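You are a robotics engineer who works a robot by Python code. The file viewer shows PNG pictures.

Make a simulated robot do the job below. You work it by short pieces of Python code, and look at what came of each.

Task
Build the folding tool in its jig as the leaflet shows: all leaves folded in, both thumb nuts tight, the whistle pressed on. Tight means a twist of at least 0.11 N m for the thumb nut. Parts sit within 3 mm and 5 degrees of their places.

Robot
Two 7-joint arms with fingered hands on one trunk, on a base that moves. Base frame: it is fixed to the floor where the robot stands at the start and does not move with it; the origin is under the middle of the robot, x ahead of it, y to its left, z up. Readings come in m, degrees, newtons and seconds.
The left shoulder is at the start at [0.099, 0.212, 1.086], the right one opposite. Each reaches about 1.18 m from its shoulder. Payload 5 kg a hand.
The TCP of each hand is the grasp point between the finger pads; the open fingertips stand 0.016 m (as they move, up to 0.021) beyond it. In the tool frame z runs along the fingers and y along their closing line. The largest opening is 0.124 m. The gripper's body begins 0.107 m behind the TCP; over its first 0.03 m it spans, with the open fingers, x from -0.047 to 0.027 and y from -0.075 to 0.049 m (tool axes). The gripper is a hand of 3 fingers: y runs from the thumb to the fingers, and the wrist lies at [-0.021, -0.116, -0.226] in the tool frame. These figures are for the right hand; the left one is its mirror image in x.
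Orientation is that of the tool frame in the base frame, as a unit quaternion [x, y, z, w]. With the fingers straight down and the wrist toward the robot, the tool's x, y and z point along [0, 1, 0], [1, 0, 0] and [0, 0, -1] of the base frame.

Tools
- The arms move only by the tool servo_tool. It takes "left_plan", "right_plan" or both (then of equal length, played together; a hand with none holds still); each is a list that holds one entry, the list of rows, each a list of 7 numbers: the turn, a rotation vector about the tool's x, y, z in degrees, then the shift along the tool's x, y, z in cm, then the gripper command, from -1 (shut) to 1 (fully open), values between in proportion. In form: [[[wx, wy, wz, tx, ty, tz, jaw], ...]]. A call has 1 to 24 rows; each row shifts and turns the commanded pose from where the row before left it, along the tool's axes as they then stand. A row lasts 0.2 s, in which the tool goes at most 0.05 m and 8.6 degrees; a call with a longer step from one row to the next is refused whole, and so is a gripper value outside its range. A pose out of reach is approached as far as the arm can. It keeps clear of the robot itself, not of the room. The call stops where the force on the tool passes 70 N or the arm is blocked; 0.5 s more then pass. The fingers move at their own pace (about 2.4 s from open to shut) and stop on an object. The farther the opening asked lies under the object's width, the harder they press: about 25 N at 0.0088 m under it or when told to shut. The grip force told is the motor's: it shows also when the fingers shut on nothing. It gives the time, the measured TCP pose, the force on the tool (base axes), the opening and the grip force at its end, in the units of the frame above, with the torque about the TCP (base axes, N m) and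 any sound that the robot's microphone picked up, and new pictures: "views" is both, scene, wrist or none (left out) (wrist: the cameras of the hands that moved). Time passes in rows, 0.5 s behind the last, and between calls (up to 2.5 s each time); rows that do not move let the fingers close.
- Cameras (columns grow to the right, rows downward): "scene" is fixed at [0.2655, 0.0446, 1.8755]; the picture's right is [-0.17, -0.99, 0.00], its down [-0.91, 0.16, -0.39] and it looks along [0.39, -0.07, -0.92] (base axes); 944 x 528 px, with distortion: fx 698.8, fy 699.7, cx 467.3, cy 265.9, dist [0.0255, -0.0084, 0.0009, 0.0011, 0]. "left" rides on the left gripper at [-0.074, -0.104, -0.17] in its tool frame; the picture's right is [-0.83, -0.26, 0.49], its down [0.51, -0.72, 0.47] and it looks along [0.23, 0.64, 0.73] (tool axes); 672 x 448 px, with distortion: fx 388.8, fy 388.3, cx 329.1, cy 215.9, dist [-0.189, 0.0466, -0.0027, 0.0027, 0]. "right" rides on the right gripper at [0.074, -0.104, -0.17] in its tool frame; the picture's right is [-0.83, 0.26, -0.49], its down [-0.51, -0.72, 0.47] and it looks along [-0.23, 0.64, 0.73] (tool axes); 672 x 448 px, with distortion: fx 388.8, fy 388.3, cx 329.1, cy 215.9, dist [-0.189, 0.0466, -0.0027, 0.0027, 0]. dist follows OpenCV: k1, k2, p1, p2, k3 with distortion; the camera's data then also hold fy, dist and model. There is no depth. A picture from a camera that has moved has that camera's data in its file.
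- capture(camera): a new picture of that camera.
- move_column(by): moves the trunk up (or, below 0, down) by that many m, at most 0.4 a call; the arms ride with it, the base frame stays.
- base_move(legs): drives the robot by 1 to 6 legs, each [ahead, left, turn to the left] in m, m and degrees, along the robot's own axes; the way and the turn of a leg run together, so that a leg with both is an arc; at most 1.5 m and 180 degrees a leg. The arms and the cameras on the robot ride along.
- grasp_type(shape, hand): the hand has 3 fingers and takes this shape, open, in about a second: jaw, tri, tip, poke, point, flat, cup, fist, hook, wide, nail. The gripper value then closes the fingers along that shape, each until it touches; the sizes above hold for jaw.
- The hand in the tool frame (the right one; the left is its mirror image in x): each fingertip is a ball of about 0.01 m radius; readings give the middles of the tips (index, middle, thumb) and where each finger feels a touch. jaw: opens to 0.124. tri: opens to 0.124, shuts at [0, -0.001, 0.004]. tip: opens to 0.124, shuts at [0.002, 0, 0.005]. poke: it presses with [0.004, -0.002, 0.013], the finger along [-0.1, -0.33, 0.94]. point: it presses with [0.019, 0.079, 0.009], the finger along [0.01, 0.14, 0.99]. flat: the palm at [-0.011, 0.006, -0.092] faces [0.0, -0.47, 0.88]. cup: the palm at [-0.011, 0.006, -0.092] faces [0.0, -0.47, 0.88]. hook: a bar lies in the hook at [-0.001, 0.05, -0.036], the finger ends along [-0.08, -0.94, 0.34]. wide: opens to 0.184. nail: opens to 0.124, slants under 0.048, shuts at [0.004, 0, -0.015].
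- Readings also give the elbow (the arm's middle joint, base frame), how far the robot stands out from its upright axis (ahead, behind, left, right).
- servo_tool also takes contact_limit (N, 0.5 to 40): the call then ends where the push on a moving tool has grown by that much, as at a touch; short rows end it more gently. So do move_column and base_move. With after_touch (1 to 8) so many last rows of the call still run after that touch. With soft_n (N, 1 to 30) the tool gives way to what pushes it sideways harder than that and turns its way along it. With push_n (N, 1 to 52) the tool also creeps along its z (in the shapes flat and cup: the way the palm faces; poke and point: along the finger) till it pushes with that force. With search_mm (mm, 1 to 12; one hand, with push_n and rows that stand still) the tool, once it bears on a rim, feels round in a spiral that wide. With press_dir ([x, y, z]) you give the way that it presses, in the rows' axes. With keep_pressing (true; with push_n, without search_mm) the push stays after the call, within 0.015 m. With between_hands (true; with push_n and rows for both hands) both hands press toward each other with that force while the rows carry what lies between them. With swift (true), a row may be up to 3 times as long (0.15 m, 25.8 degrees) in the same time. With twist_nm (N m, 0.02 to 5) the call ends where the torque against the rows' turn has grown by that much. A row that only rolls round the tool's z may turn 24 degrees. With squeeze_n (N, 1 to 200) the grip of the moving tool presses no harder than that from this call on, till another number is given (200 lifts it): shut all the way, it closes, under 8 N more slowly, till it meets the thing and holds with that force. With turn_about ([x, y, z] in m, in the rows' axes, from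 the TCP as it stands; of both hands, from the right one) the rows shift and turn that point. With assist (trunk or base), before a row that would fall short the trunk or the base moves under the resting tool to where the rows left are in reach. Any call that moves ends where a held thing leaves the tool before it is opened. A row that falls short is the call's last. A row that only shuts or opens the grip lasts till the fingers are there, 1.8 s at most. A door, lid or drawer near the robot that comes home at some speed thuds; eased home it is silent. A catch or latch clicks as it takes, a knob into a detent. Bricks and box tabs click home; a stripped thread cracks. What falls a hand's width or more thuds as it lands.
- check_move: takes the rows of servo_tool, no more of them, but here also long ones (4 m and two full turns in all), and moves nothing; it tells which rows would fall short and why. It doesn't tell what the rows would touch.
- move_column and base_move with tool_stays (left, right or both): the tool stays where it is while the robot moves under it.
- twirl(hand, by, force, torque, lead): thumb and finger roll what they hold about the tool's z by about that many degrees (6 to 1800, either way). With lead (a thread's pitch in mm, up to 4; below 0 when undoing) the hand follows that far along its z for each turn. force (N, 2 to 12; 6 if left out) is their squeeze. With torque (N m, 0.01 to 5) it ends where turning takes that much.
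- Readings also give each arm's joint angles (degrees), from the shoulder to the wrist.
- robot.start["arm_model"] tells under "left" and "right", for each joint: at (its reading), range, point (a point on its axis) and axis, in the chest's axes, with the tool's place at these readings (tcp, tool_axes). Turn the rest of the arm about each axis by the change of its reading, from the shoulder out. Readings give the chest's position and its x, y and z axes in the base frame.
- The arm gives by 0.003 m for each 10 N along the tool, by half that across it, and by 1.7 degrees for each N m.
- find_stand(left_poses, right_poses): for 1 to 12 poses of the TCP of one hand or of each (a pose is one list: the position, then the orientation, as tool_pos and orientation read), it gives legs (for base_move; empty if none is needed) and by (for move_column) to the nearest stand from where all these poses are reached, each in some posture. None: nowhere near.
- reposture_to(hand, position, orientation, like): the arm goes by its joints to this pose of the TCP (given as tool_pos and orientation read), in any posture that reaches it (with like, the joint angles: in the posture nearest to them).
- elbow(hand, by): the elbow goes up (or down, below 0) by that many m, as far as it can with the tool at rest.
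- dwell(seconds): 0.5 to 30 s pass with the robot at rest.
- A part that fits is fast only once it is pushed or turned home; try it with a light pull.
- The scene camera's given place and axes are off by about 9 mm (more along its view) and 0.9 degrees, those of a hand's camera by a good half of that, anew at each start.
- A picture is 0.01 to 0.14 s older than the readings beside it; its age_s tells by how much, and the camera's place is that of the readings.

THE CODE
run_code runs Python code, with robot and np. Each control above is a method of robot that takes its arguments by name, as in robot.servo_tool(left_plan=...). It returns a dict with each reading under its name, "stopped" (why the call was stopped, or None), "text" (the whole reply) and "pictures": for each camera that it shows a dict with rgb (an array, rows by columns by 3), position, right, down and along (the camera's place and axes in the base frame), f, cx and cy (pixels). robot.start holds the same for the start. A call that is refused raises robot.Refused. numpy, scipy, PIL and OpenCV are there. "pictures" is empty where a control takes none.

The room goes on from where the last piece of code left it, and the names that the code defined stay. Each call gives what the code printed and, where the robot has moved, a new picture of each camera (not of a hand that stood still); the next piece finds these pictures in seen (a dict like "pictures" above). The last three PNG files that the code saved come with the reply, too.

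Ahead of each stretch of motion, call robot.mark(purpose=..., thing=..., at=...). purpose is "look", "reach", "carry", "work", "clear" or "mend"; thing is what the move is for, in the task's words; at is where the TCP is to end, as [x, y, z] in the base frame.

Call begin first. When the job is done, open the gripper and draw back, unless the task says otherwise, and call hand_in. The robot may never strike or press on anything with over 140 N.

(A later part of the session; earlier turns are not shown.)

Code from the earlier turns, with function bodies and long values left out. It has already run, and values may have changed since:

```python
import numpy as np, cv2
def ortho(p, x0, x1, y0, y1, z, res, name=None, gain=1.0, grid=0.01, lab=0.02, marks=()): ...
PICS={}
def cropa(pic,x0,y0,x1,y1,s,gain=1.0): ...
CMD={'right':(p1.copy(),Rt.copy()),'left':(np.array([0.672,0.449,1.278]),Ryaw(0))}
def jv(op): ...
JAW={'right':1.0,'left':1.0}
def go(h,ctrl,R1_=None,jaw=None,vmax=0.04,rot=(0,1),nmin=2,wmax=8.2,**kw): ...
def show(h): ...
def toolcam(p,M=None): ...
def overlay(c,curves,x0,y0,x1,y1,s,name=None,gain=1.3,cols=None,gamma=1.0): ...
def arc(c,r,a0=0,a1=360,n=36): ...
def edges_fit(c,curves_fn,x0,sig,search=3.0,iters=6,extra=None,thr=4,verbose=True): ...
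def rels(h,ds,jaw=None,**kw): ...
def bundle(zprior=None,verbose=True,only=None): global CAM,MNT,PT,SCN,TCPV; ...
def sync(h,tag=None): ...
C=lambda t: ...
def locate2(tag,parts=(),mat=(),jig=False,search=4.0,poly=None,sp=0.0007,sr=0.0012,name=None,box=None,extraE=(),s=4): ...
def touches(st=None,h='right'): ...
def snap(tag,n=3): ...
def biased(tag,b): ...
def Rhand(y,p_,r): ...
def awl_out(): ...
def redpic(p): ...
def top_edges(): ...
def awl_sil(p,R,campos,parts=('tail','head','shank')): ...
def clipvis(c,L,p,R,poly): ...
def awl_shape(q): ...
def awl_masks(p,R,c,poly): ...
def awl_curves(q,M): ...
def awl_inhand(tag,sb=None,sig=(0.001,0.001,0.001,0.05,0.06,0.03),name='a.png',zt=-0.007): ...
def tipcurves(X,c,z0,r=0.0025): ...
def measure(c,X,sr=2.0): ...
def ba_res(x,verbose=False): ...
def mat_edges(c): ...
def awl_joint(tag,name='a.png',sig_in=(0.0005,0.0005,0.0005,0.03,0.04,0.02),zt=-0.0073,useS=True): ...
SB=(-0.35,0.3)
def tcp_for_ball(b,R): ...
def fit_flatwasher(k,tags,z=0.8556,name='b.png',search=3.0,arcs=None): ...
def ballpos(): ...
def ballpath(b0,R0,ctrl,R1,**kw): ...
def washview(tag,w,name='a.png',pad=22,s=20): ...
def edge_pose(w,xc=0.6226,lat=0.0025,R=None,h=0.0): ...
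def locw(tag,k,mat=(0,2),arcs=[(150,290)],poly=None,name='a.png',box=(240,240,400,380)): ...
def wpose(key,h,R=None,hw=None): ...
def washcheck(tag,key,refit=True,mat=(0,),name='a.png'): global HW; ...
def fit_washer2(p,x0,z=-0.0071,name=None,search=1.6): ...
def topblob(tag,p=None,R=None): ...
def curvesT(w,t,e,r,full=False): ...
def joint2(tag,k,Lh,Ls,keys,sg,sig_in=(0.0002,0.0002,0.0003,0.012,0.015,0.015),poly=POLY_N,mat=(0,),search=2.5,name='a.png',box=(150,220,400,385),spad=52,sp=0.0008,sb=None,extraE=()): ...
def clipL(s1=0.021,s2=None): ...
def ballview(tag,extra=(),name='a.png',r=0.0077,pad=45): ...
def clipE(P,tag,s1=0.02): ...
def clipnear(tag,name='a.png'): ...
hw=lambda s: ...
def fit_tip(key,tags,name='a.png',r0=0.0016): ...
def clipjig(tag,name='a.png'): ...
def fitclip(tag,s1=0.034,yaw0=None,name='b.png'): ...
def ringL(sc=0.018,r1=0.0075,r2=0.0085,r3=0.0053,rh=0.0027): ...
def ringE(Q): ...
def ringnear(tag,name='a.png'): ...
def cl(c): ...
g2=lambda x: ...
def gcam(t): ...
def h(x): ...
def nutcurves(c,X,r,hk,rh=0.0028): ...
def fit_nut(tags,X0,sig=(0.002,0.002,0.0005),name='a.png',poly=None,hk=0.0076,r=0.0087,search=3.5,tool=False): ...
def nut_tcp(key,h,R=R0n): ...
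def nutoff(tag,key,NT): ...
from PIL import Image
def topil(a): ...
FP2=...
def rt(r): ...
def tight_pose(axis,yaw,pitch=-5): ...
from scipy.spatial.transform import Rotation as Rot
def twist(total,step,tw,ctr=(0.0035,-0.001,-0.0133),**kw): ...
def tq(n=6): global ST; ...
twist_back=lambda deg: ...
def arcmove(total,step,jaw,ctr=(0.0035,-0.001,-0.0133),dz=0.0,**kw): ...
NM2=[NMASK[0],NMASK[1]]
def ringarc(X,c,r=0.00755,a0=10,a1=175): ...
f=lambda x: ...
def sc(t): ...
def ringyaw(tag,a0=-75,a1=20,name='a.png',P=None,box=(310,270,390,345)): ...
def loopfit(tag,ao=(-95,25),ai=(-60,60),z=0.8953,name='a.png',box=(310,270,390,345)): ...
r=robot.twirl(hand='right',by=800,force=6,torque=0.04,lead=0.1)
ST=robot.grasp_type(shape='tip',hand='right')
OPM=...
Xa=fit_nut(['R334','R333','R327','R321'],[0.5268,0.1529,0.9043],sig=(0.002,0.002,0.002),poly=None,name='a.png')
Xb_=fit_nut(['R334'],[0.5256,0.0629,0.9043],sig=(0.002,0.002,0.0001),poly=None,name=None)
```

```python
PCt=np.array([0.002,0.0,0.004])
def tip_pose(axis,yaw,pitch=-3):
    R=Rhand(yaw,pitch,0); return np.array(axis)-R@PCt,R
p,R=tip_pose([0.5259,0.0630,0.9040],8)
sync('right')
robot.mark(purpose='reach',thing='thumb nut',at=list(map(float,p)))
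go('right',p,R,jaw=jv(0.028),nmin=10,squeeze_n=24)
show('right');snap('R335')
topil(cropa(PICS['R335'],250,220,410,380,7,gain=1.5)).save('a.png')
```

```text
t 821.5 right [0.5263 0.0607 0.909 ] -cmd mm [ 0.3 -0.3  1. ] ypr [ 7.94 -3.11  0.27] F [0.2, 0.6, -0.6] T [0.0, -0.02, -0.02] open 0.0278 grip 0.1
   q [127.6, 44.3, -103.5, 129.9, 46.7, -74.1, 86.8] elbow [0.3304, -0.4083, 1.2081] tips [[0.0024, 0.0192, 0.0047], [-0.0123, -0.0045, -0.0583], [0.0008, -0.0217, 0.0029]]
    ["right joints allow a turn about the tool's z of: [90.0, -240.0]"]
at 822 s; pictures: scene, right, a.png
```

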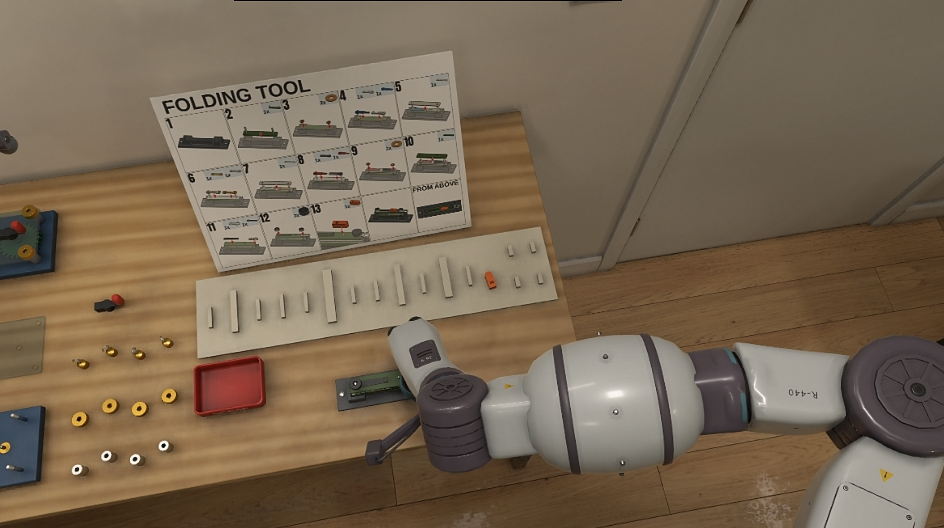

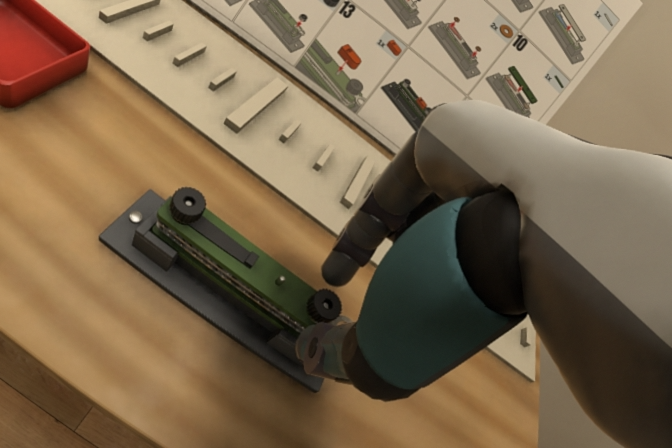

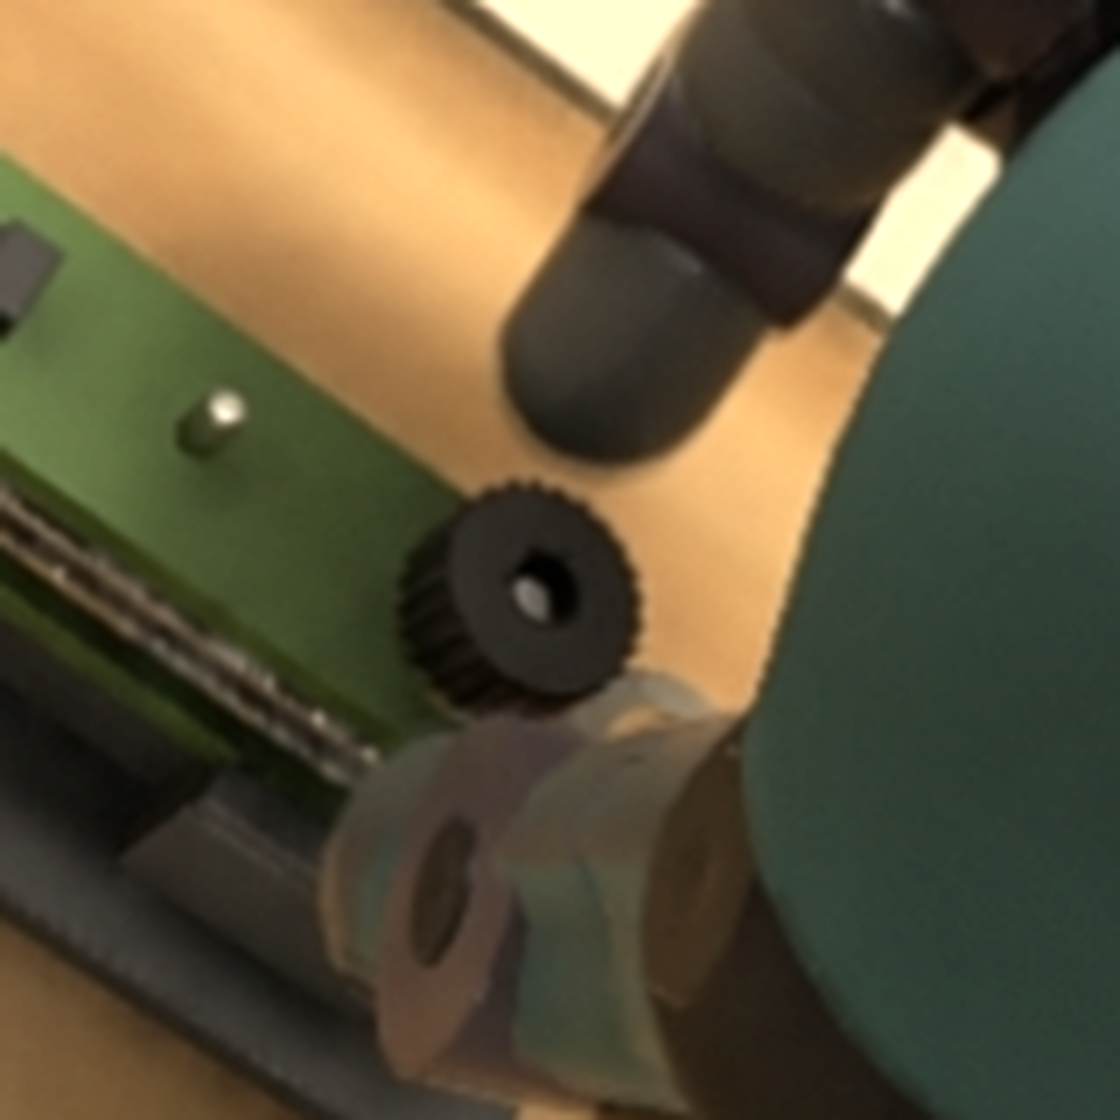

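```python
TPM=[[(318,270),(332,245),(350,215),(385,160),(420,120),(430,95),(672,95),(672,448),(440,448),(350,400),(298,375),(293,345),(305,322),(356,318),(360,285),(340,290)]]
locate2('R335',mat=(0,),jig=True,poly=TPM,name=None)
Xb_=fit_nut(['R335'],[0.5258,0.0626,0.9050],sig=(0.002,0.002,0.0001),poly=None,name='a.png');print('nut b',Xb_)
tp,tR=TCPV['R335'];PCt=np.array([0.0016,-0.0011,0.0038])
print('pinch centre',tp+tR@PCt,'tips',[tp+tR@np.array(v) for v in np.array(ST['right_fingertips'])[[0,2]]])
```

```text
edge rms px 0.11 med 0.08 n 170 used 170
R335 tcp [0.5263 0.0608 0.9083] d [ 0.02  0.13 -0.65 -0.04  0.05  0.07]
edge rms px 0.19 med 0.12 n 60 used 57
nut b [0.5258 0.0627 0.905 ]
pinch centre [0.5252 0.0623 0.9045] tips [array([0.5452, 0.0659, 0.9047]), array([0.5049, 0.0586, 0.9043])]
at 822 s; pictures: a.png
```

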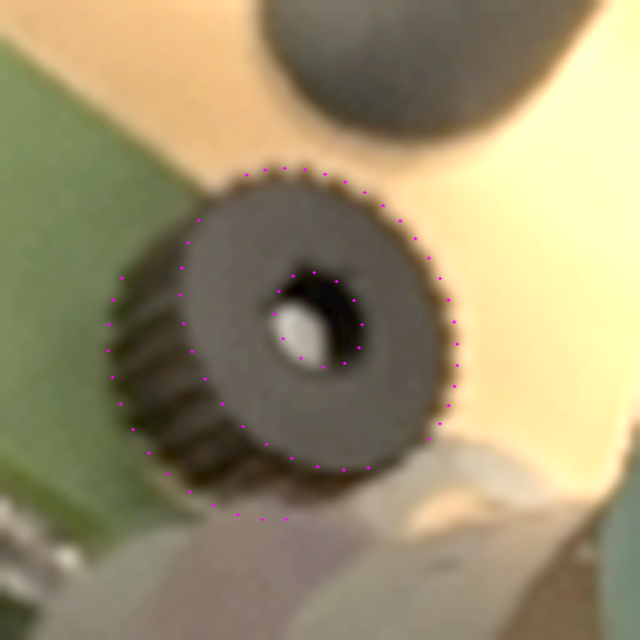

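```python
robot.mark(purpose='work',thing='thumb nut',at=[0.5268,0.0612,0.9072])
d=np.array([0.0005,0.0004,-0.0015])
rels('right',[d*0.5,d,d,d,d],jaw=[jv(0.026),jv(0.022),-1,-1,-1],squeeze_n=20)
show('right');snap('R336')
topil(cropa(PICS['R336'],250,220,410,380,7,gain=1.5)).save('a.png')
locate2('R336',mat=(0,),jig=True,poly=TPM,name=None)
tp,tR=TCPV['R336']
print('tips',[tp+tR@np.array(v) for v in np.array(ST['right_fingertips'])[[0,2]]]);print(touches())
```

```text
t 823.7 right [0.5258 0.0624 0.9094] -cmd mm [-0.7  1.   2.9] ypr [ 8.02 -3.09  0.11] F [-3.1, 2.9, 16.4] T [0.52, 0.05, 0.0] open 0.0001 grip 19.7
   q [127.5, 44.2, -103.4, 129.9, 46.7, -74.2, 86.9] elbow [0.3298, -0.4088, 1.2039] tips [[0.0026, 0.0112, 0.0057], [-0.0132, -0.0041, -0.0622], [-0.0026, -0.0125, 0.0022]]
    ['left_mean force: [0.09, 0.31, 0.12]', 'right_mean force: [-0.16, 0.98, 5.52]', "right joints allow a turn about the tool's z of: [90.0, -240.0]"]
edge rms px 0.11 med 0.08 n 169 used 168
R336 tcp [0.5255 0.0624 0.9094] d [-0.29  0.    0.04  0.07 -0.   -0.02]
tips [array([0.5365, 0.0666, 0.9044]), array([0.5136, 0.0581, 0.9066])]
[None, None, None]
at 824 s; pictures: scene, right, a.png
```

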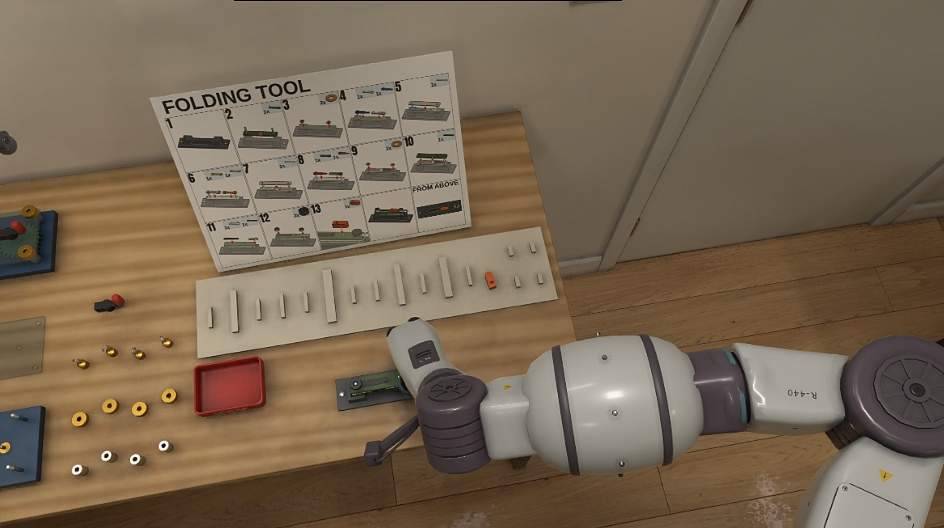

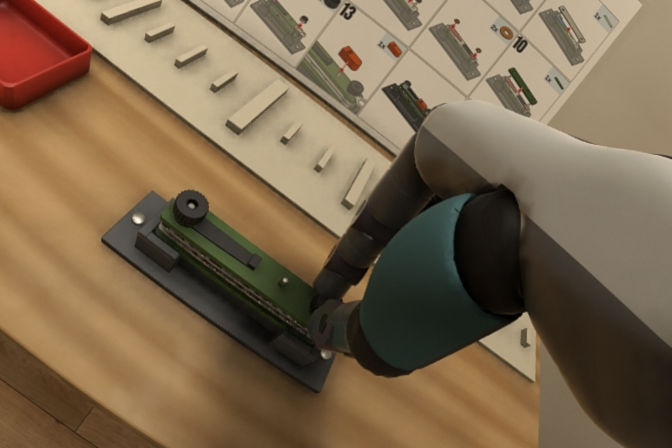

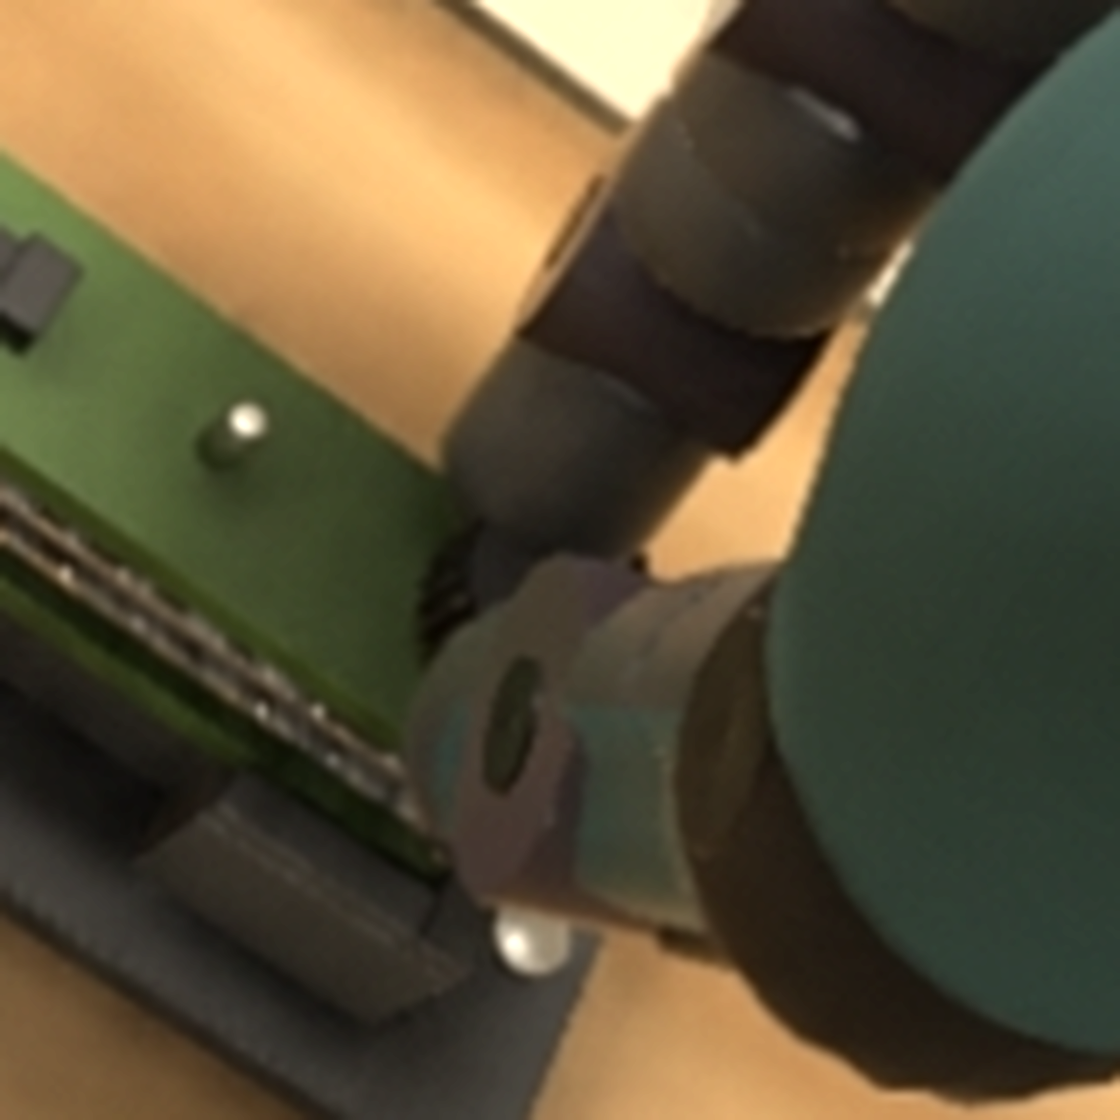

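```python
ST=robot.dwell(seconds=0.5);rt(ST)
snap('R337')
def tipsov(tag,tips,name,box=(270,230,390,360)):
    c=toolcam(PICS[tag]);cv=[]
    for v in tips:
        v=np.array(v);d=v-c['position'];d/=np.linalg.norm(d);a=np.cross(d,[0,0,1.]);a/=np.linalg.norm(a);b=np.cross(d,a);t=np.linspace(0,2*np.pi,30)
        cv.append(v+0.0088*(np.cos(t)[:,None]*a+np.sin(t)[:,None]*b));cv.append(np.array([v,v]))
    return overlay(c,cv,*box,7,gain=1.8)
a=tipsov('R335',[[0.0024,0.0192,0.0047],[0.0008,-0.0217,0.0029]],None)
b=tipsov('R337',np.array(ST['right_fingertips'])[[0,2]],None)
Image.fromarray(np.hstack([a,b])).save('a.png')
```

```text
t: 824.2
right_tool_pos: [0.526, 0.0622, 0.9097]
right_orientation: [0.656, 0.754, 0.022, 0.017]
right_contact_force: [-0.3, 1.0, 7.7]
right_mean force: [-0.84, 2.04, 8.02]
right_ft_torque: [0.01, 0.04, -0.01]
right_opening: 0.0001
right_gripper_force: 19.5
right_shape: tip
right_fingertips: [[0.0026, 0.0112, 0.0057], [-0.0119, -0.004, -0.0672], [-0.0052, -0.0104, 0.0029]]
right_touch: [[0.0018, 0.0081, 0.0061], -, [-0.0033, -0.0077, 0.0041]]
right_joint angles: [127.5, 44.3, -103.4, 129.9, 46.7, -74.2, 86.9]
at 825 s; pictures: scene, right, a.png
```

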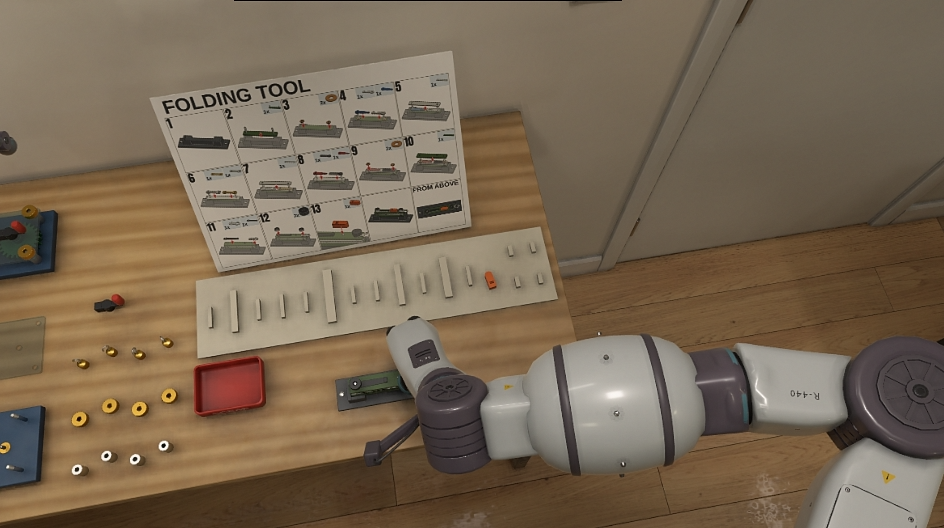

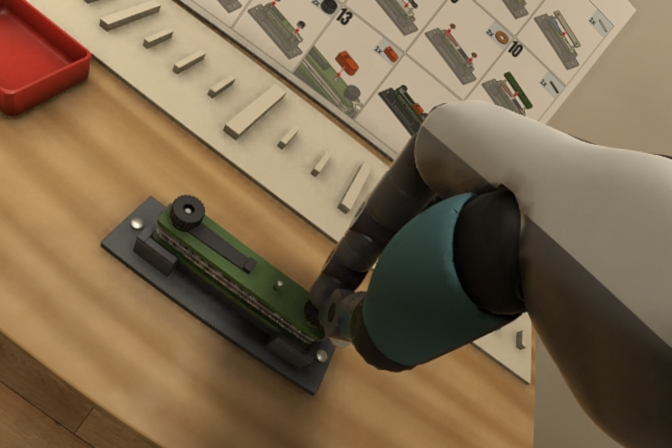

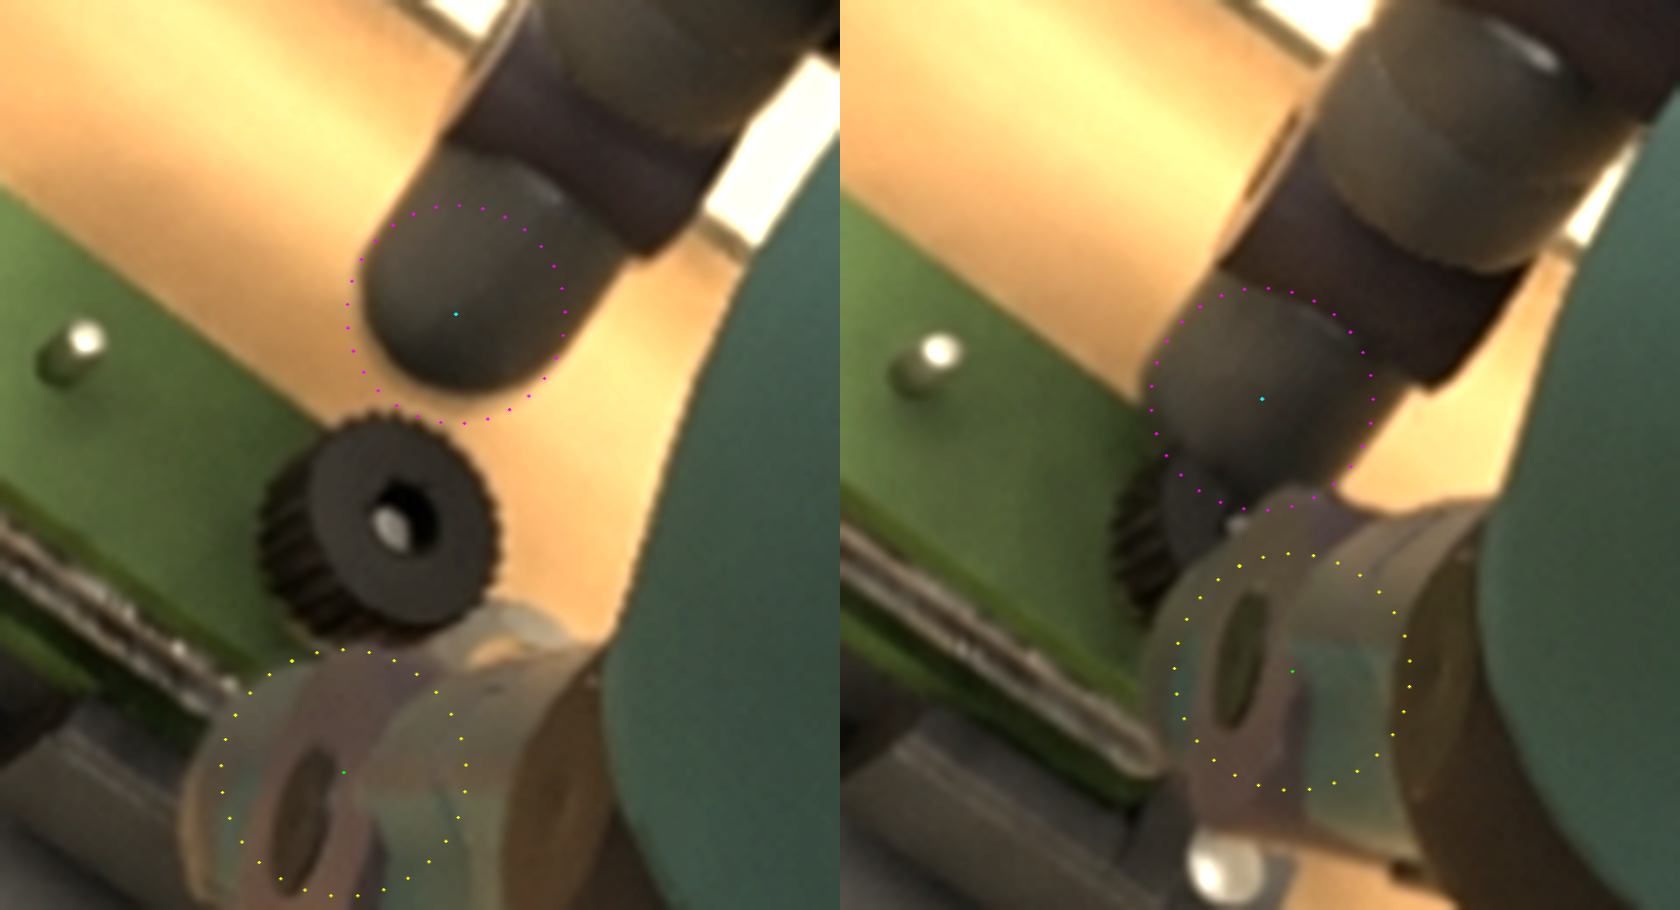

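```python
robot.mark(purpose='mend',thing='thumb nut',at=[0.5262,0.0614,0.908])
rels('right',[[0,0,0]]*4,jaw=jv(0.028))
show('right');snap('R338')
locate2('R338',mat=(0,),jig=True,poly=TPM,name=None)
print('nut b',fit_nut(['R338'],[0.5258,0.0626,0.9050],sig=(0.002,0.002,0.0001),poly=None,name=None))
print('nut a',fit_nut(['R338'],[0.5268,0.1529,0.9049],sig=(0.002,0.002,0.0001),poly=None,name=None))
a=np.array(topil(cropa(PICS['R335'],90,170,370,400,3.4,gain=1.5)));b=np.array(topil(cropa(PICS['R338'],90,170,370,400,3.4,gain=1.5)))
Image.fromarray(np.hstack([a,b])).save('a.png')
```

```text
t 828.1 right [0.5269 0.0636 0.9166] -cmd mm [ 0.4  2.2 10.1] ypr [ 8.02 -3.34  0.17] F [-0.5, -0.6, 2.5] T [-0.06, 0.03, 0.0] open 0.0299 grip 0.1
   q [127.9, 44.3, -102.8, 130.1, 47.2, -74.6, 86.6] elbow [0.3304, -0.4092, 1.2052] tips [[0.0019, 0.0239, 0.0045], [-0.0125, -0.0049, -0.0573], [0.0007, -0.0249, 0.0028]]
    ['left_mean force: [-0.04, -0.01, -0.08]', 'right_mean force: [-0.29, -0.2, 1.78]', 'right_touch: [-, -, [-0.0008, -0.0203, 0.0108]]', "right joints allow a turn about the tool's z of: [90.0, -240.0]"]
edge rms px 0.10 med 0.07 n 174 used 154
R338 tcp [0.5257 0.0624 0.9161] d [-1.22 -1.2  -0.49 -0.01  0.04  0.01]
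edge rms px 0.16 med 0.20 n 60 used 16
nut b [0.5253 0.0631 0.905 ]
edge rms px 0.11 med 0.24 n 60 used 8
nut a [0.5279 0.152  0.9049]
at 828 s; pictures: scene, right, a.png
```

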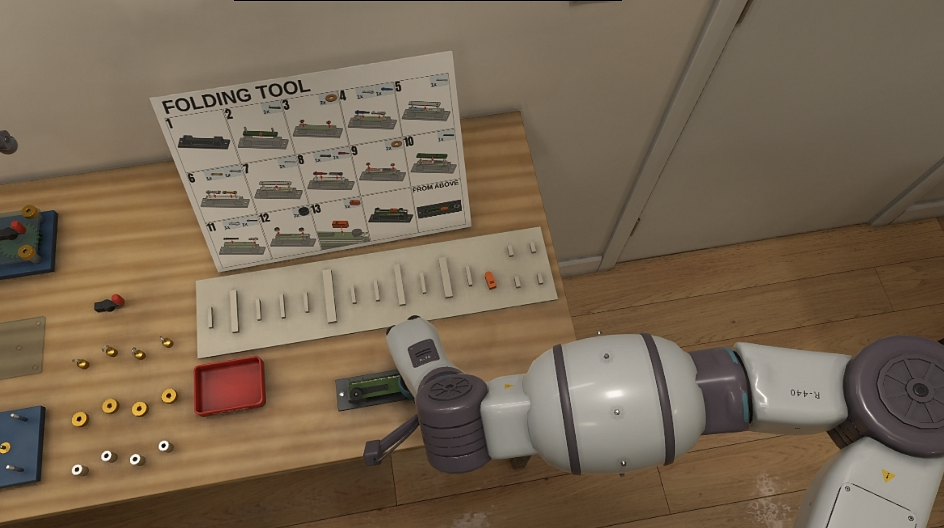

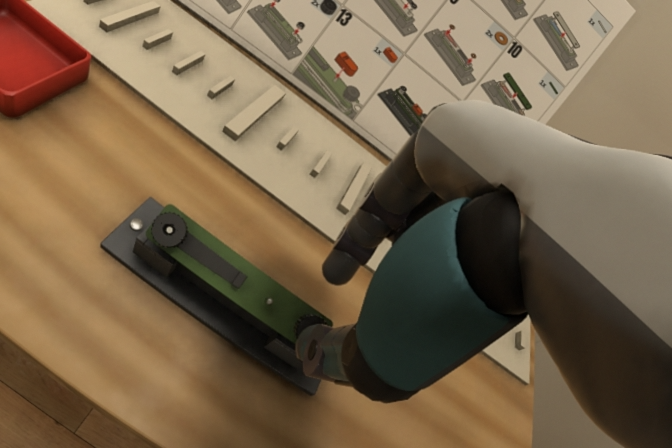

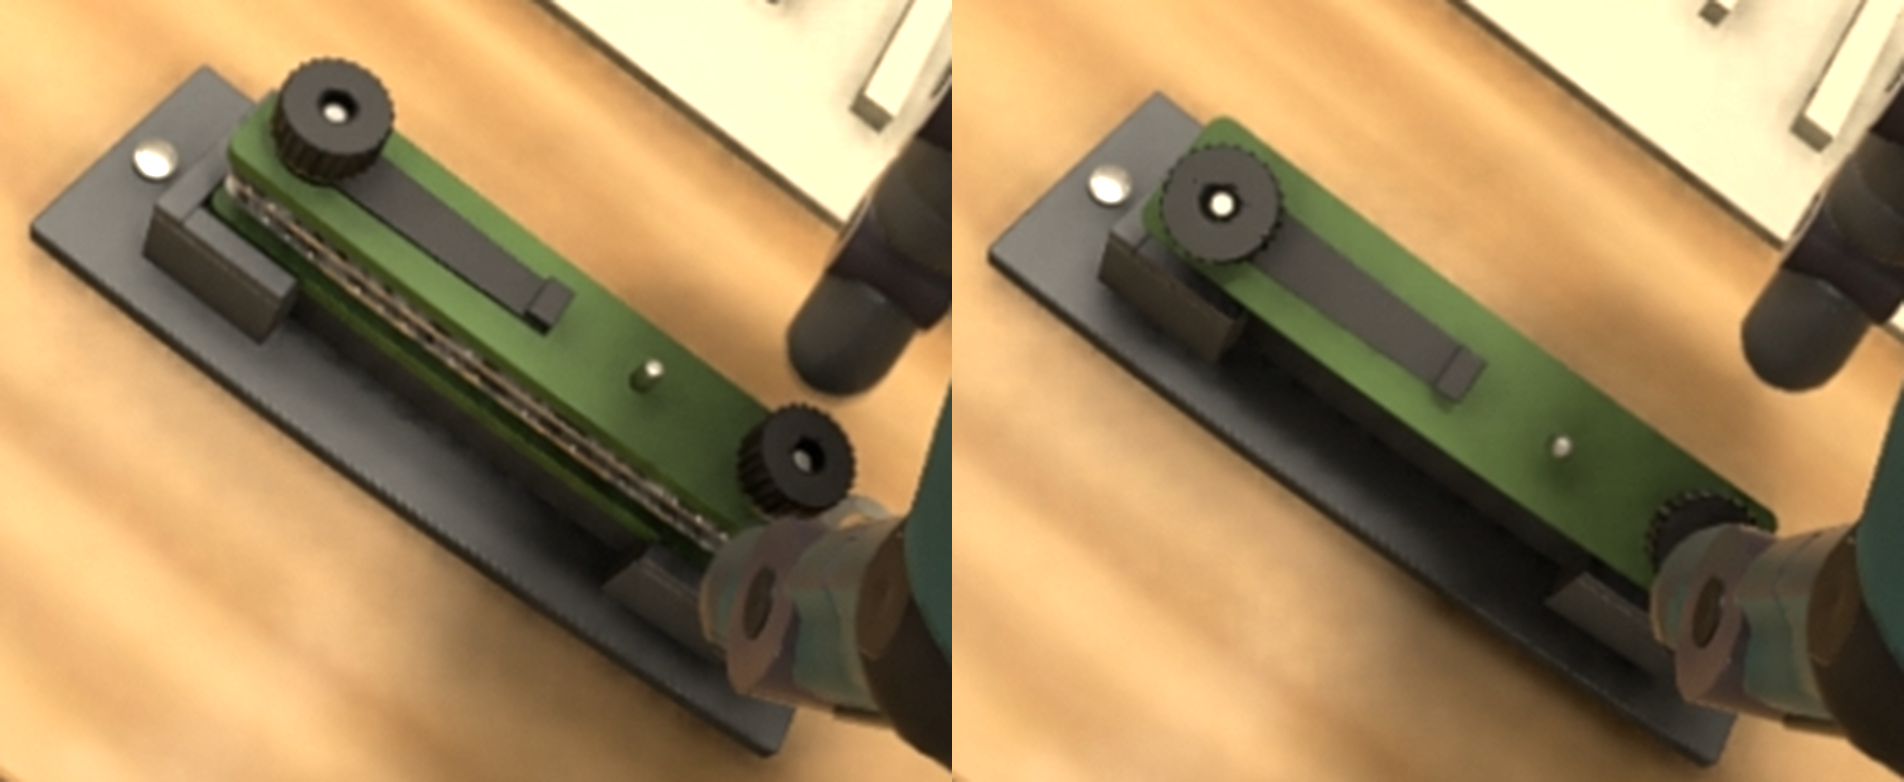

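```python
print(SB)
a=np.array(topil(cropa(PICS['SR335'],325,355,425,420,9,gain=1.5)));b=np.array(topil(cropa(PICS['SR338'],325,355,425,420,9,gain=1.5)))
Image.fromarray(np.hstack([a,b])).save('a.png')
topil(cropa(PICS['R338'],125,190,285,320,10,gain=1.7)).save('b.png')
topil(cropa(PICS['R338'],240,270,370,400,10,gain=2.2)).save('c.png')
```

```text
(-0.35, 0.3)
at 828 s; pictures: a.png, b.png, c.png
```

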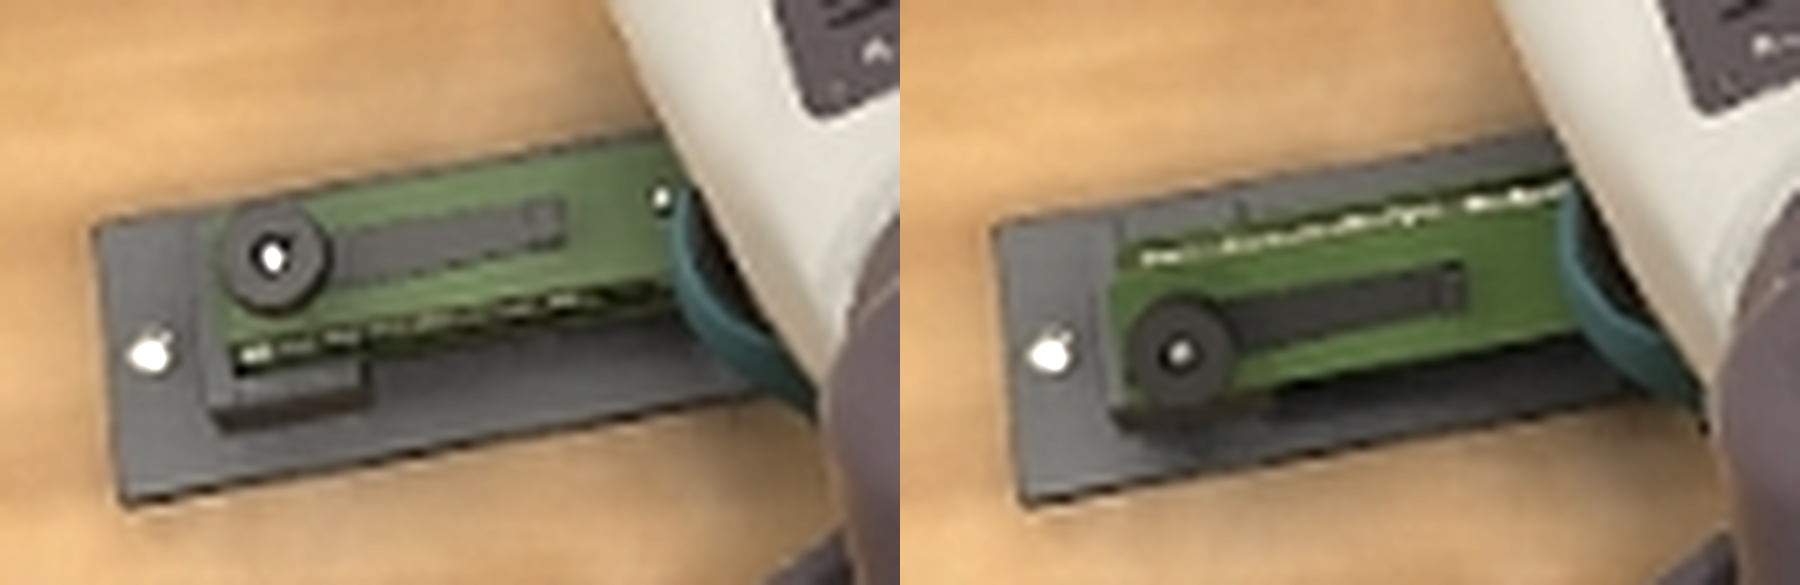

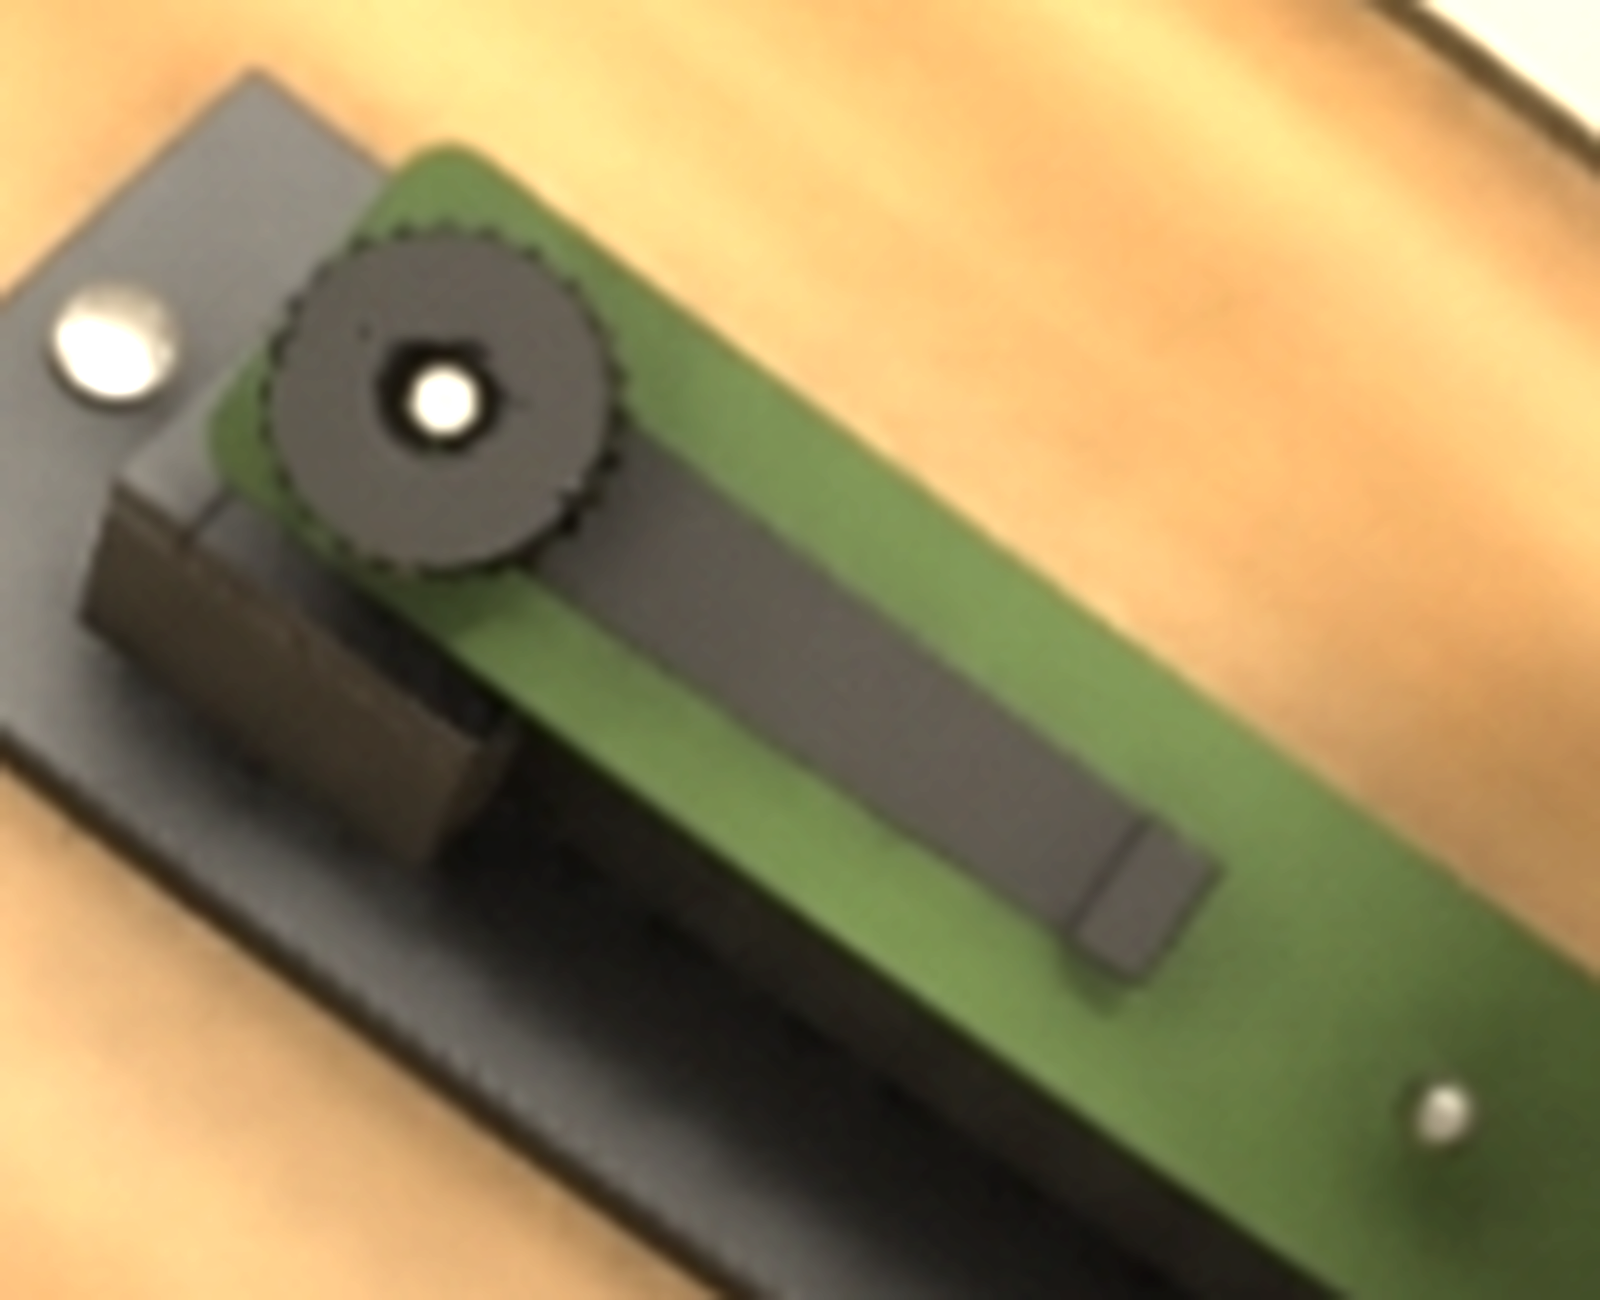

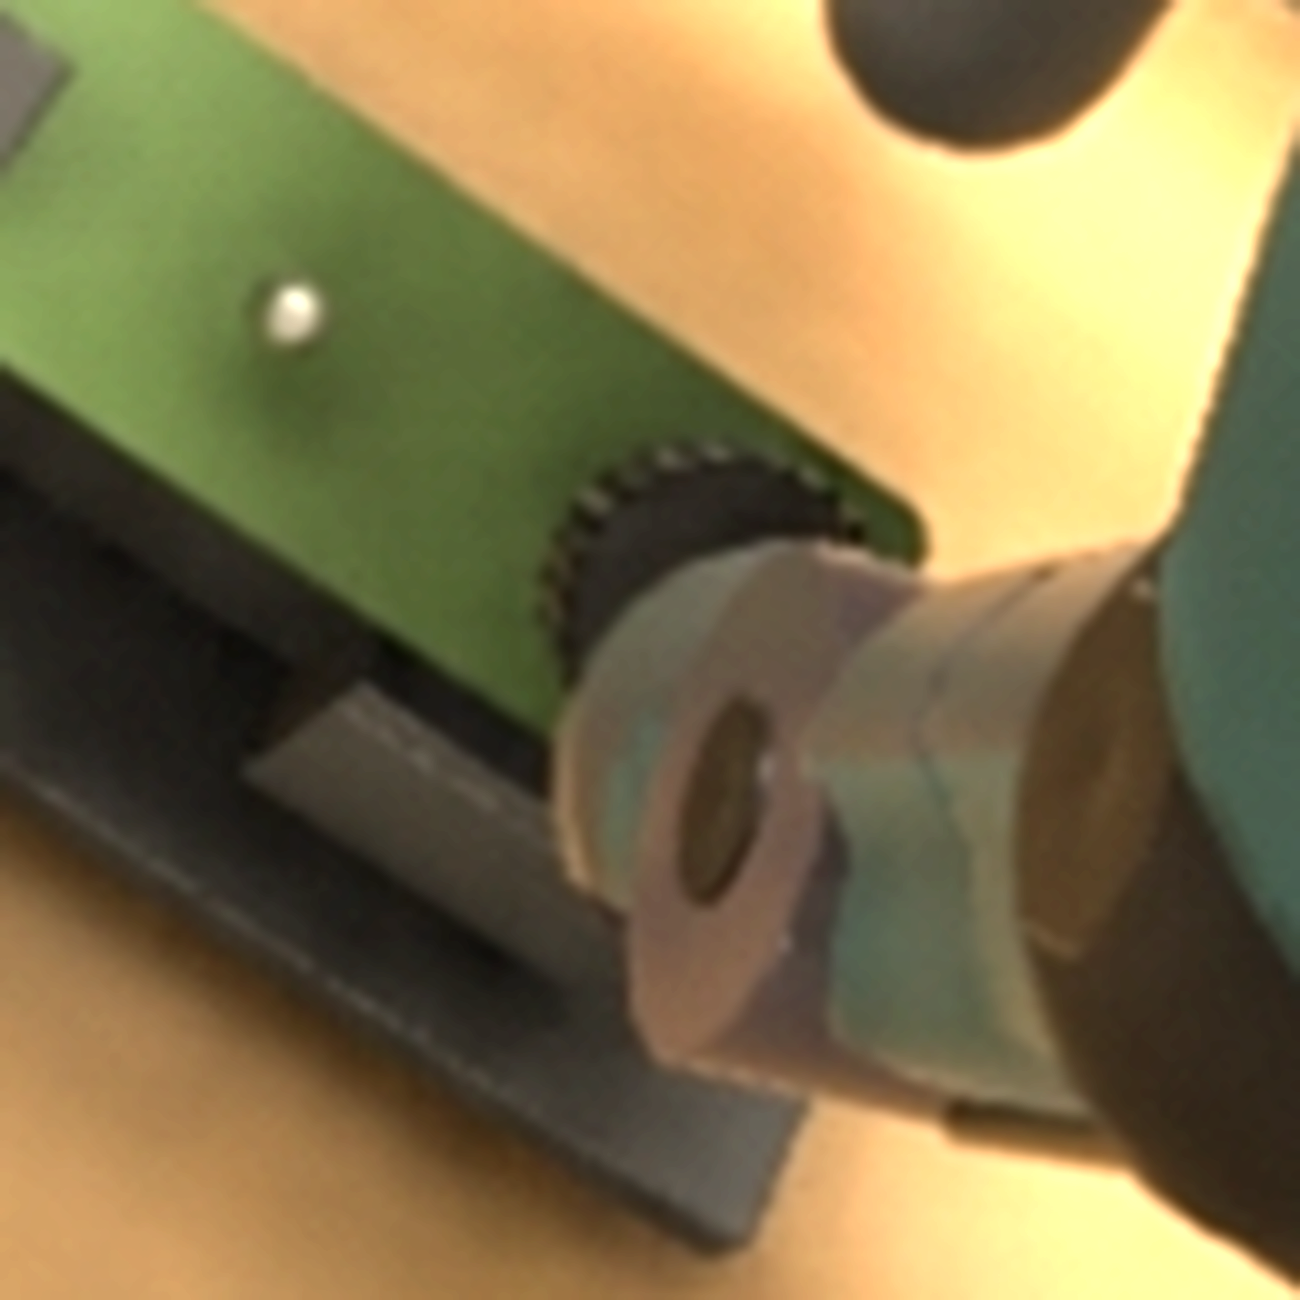

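```python
O_=np.array([0.5262,0.1077,0.8948])
def stk(x):  # x: dx,dy,dz, rx,ry,rz
    Q=Rot.from_rotvec(x[3:6]).as_matrix();return lambda P:(np.atleast_2d(P)@Q.T+O_+x[:3])
def stk_curves(T,which='hand'):
    cv=[T(arc(np.array([0,0.0451,0.0102]),0.0086,0,360,30)),T(arc(np.array([0,0.0451,0.0078]),0.0016,0,360,10))]
    ys=np.linspace(0.034,-0.030 if which=='hand' else -0.005,24)
    cv+=[T(np.c_[np.full(24,0.0108),ys,np.full(24,-0.0003)]),T(np.c_[np.full(24,-0.0110),ys,np.full(24,-0.0008)])]
    if which=='hand': cv+=[T(arc(np.array([0,-0.018,0.005]),0.0014,0,360,10)),T(arc(np.array([0,-0.0451,0.0102]),0.0086,-30,110,14))]
    return cv
ch=C('R338');cs_=biased('SR338',SB)
x0=np.array([-0.0110,0,0.003,0,np.radians(-28),0])
f=lambda x:[stk_curves(stk(x)),stk_curves(stk(x),'s')]
x=edges_fit([ch,cs_],f,x0,(0.004,0.002,0.004,0.03,0.1,0.03),search=5,iters=9)
print(np.round(x[:3]*1000,1),np.degrees(x[3:]).round(1))
Image.fromarray(overlay(ch,f(x)[0],125,190,350,370,7,gain=1.7)).save('a.png')
Image.fromarray(overlay(cs_,f(x)[1],330,360,410,415,14,gain=1.5)).save('b.png')
T=stk(x);tp,tR=TCPV['R338']
print('nut b top',T([0,-0.0451,0.0102]),'thumb',tp+tR@np.array([0.0007,-0.0249,0.0028]),'touch',tp+tR@np.array([-0.0008,-0.0203,0.0108]),'index',tp+tR@np.array([0.0019,0.0239,0.0045]))
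for h in (-0.020,-0.024): print('bottom edges',h,T([-0.011,-0.045,h]),T([0.011,-0.045,h]),T([-0.011,0.045,h]))
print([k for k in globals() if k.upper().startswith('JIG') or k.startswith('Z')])
XT=x.copy()
```

```text
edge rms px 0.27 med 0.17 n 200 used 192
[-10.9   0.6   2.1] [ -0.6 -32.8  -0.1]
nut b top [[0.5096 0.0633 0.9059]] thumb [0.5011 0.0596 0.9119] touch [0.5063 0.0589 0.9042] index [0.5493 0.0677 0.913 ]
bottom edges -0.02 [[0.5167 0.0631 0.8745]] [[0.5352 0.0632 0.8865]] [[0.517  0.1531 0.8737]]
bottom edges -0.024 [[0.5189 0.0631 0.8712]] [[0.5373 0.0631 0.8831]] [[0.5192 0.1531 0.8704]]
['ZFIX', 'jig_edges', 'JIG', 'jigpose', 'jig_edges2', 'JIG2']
at 828 s; pictures: a.png, b.png
```

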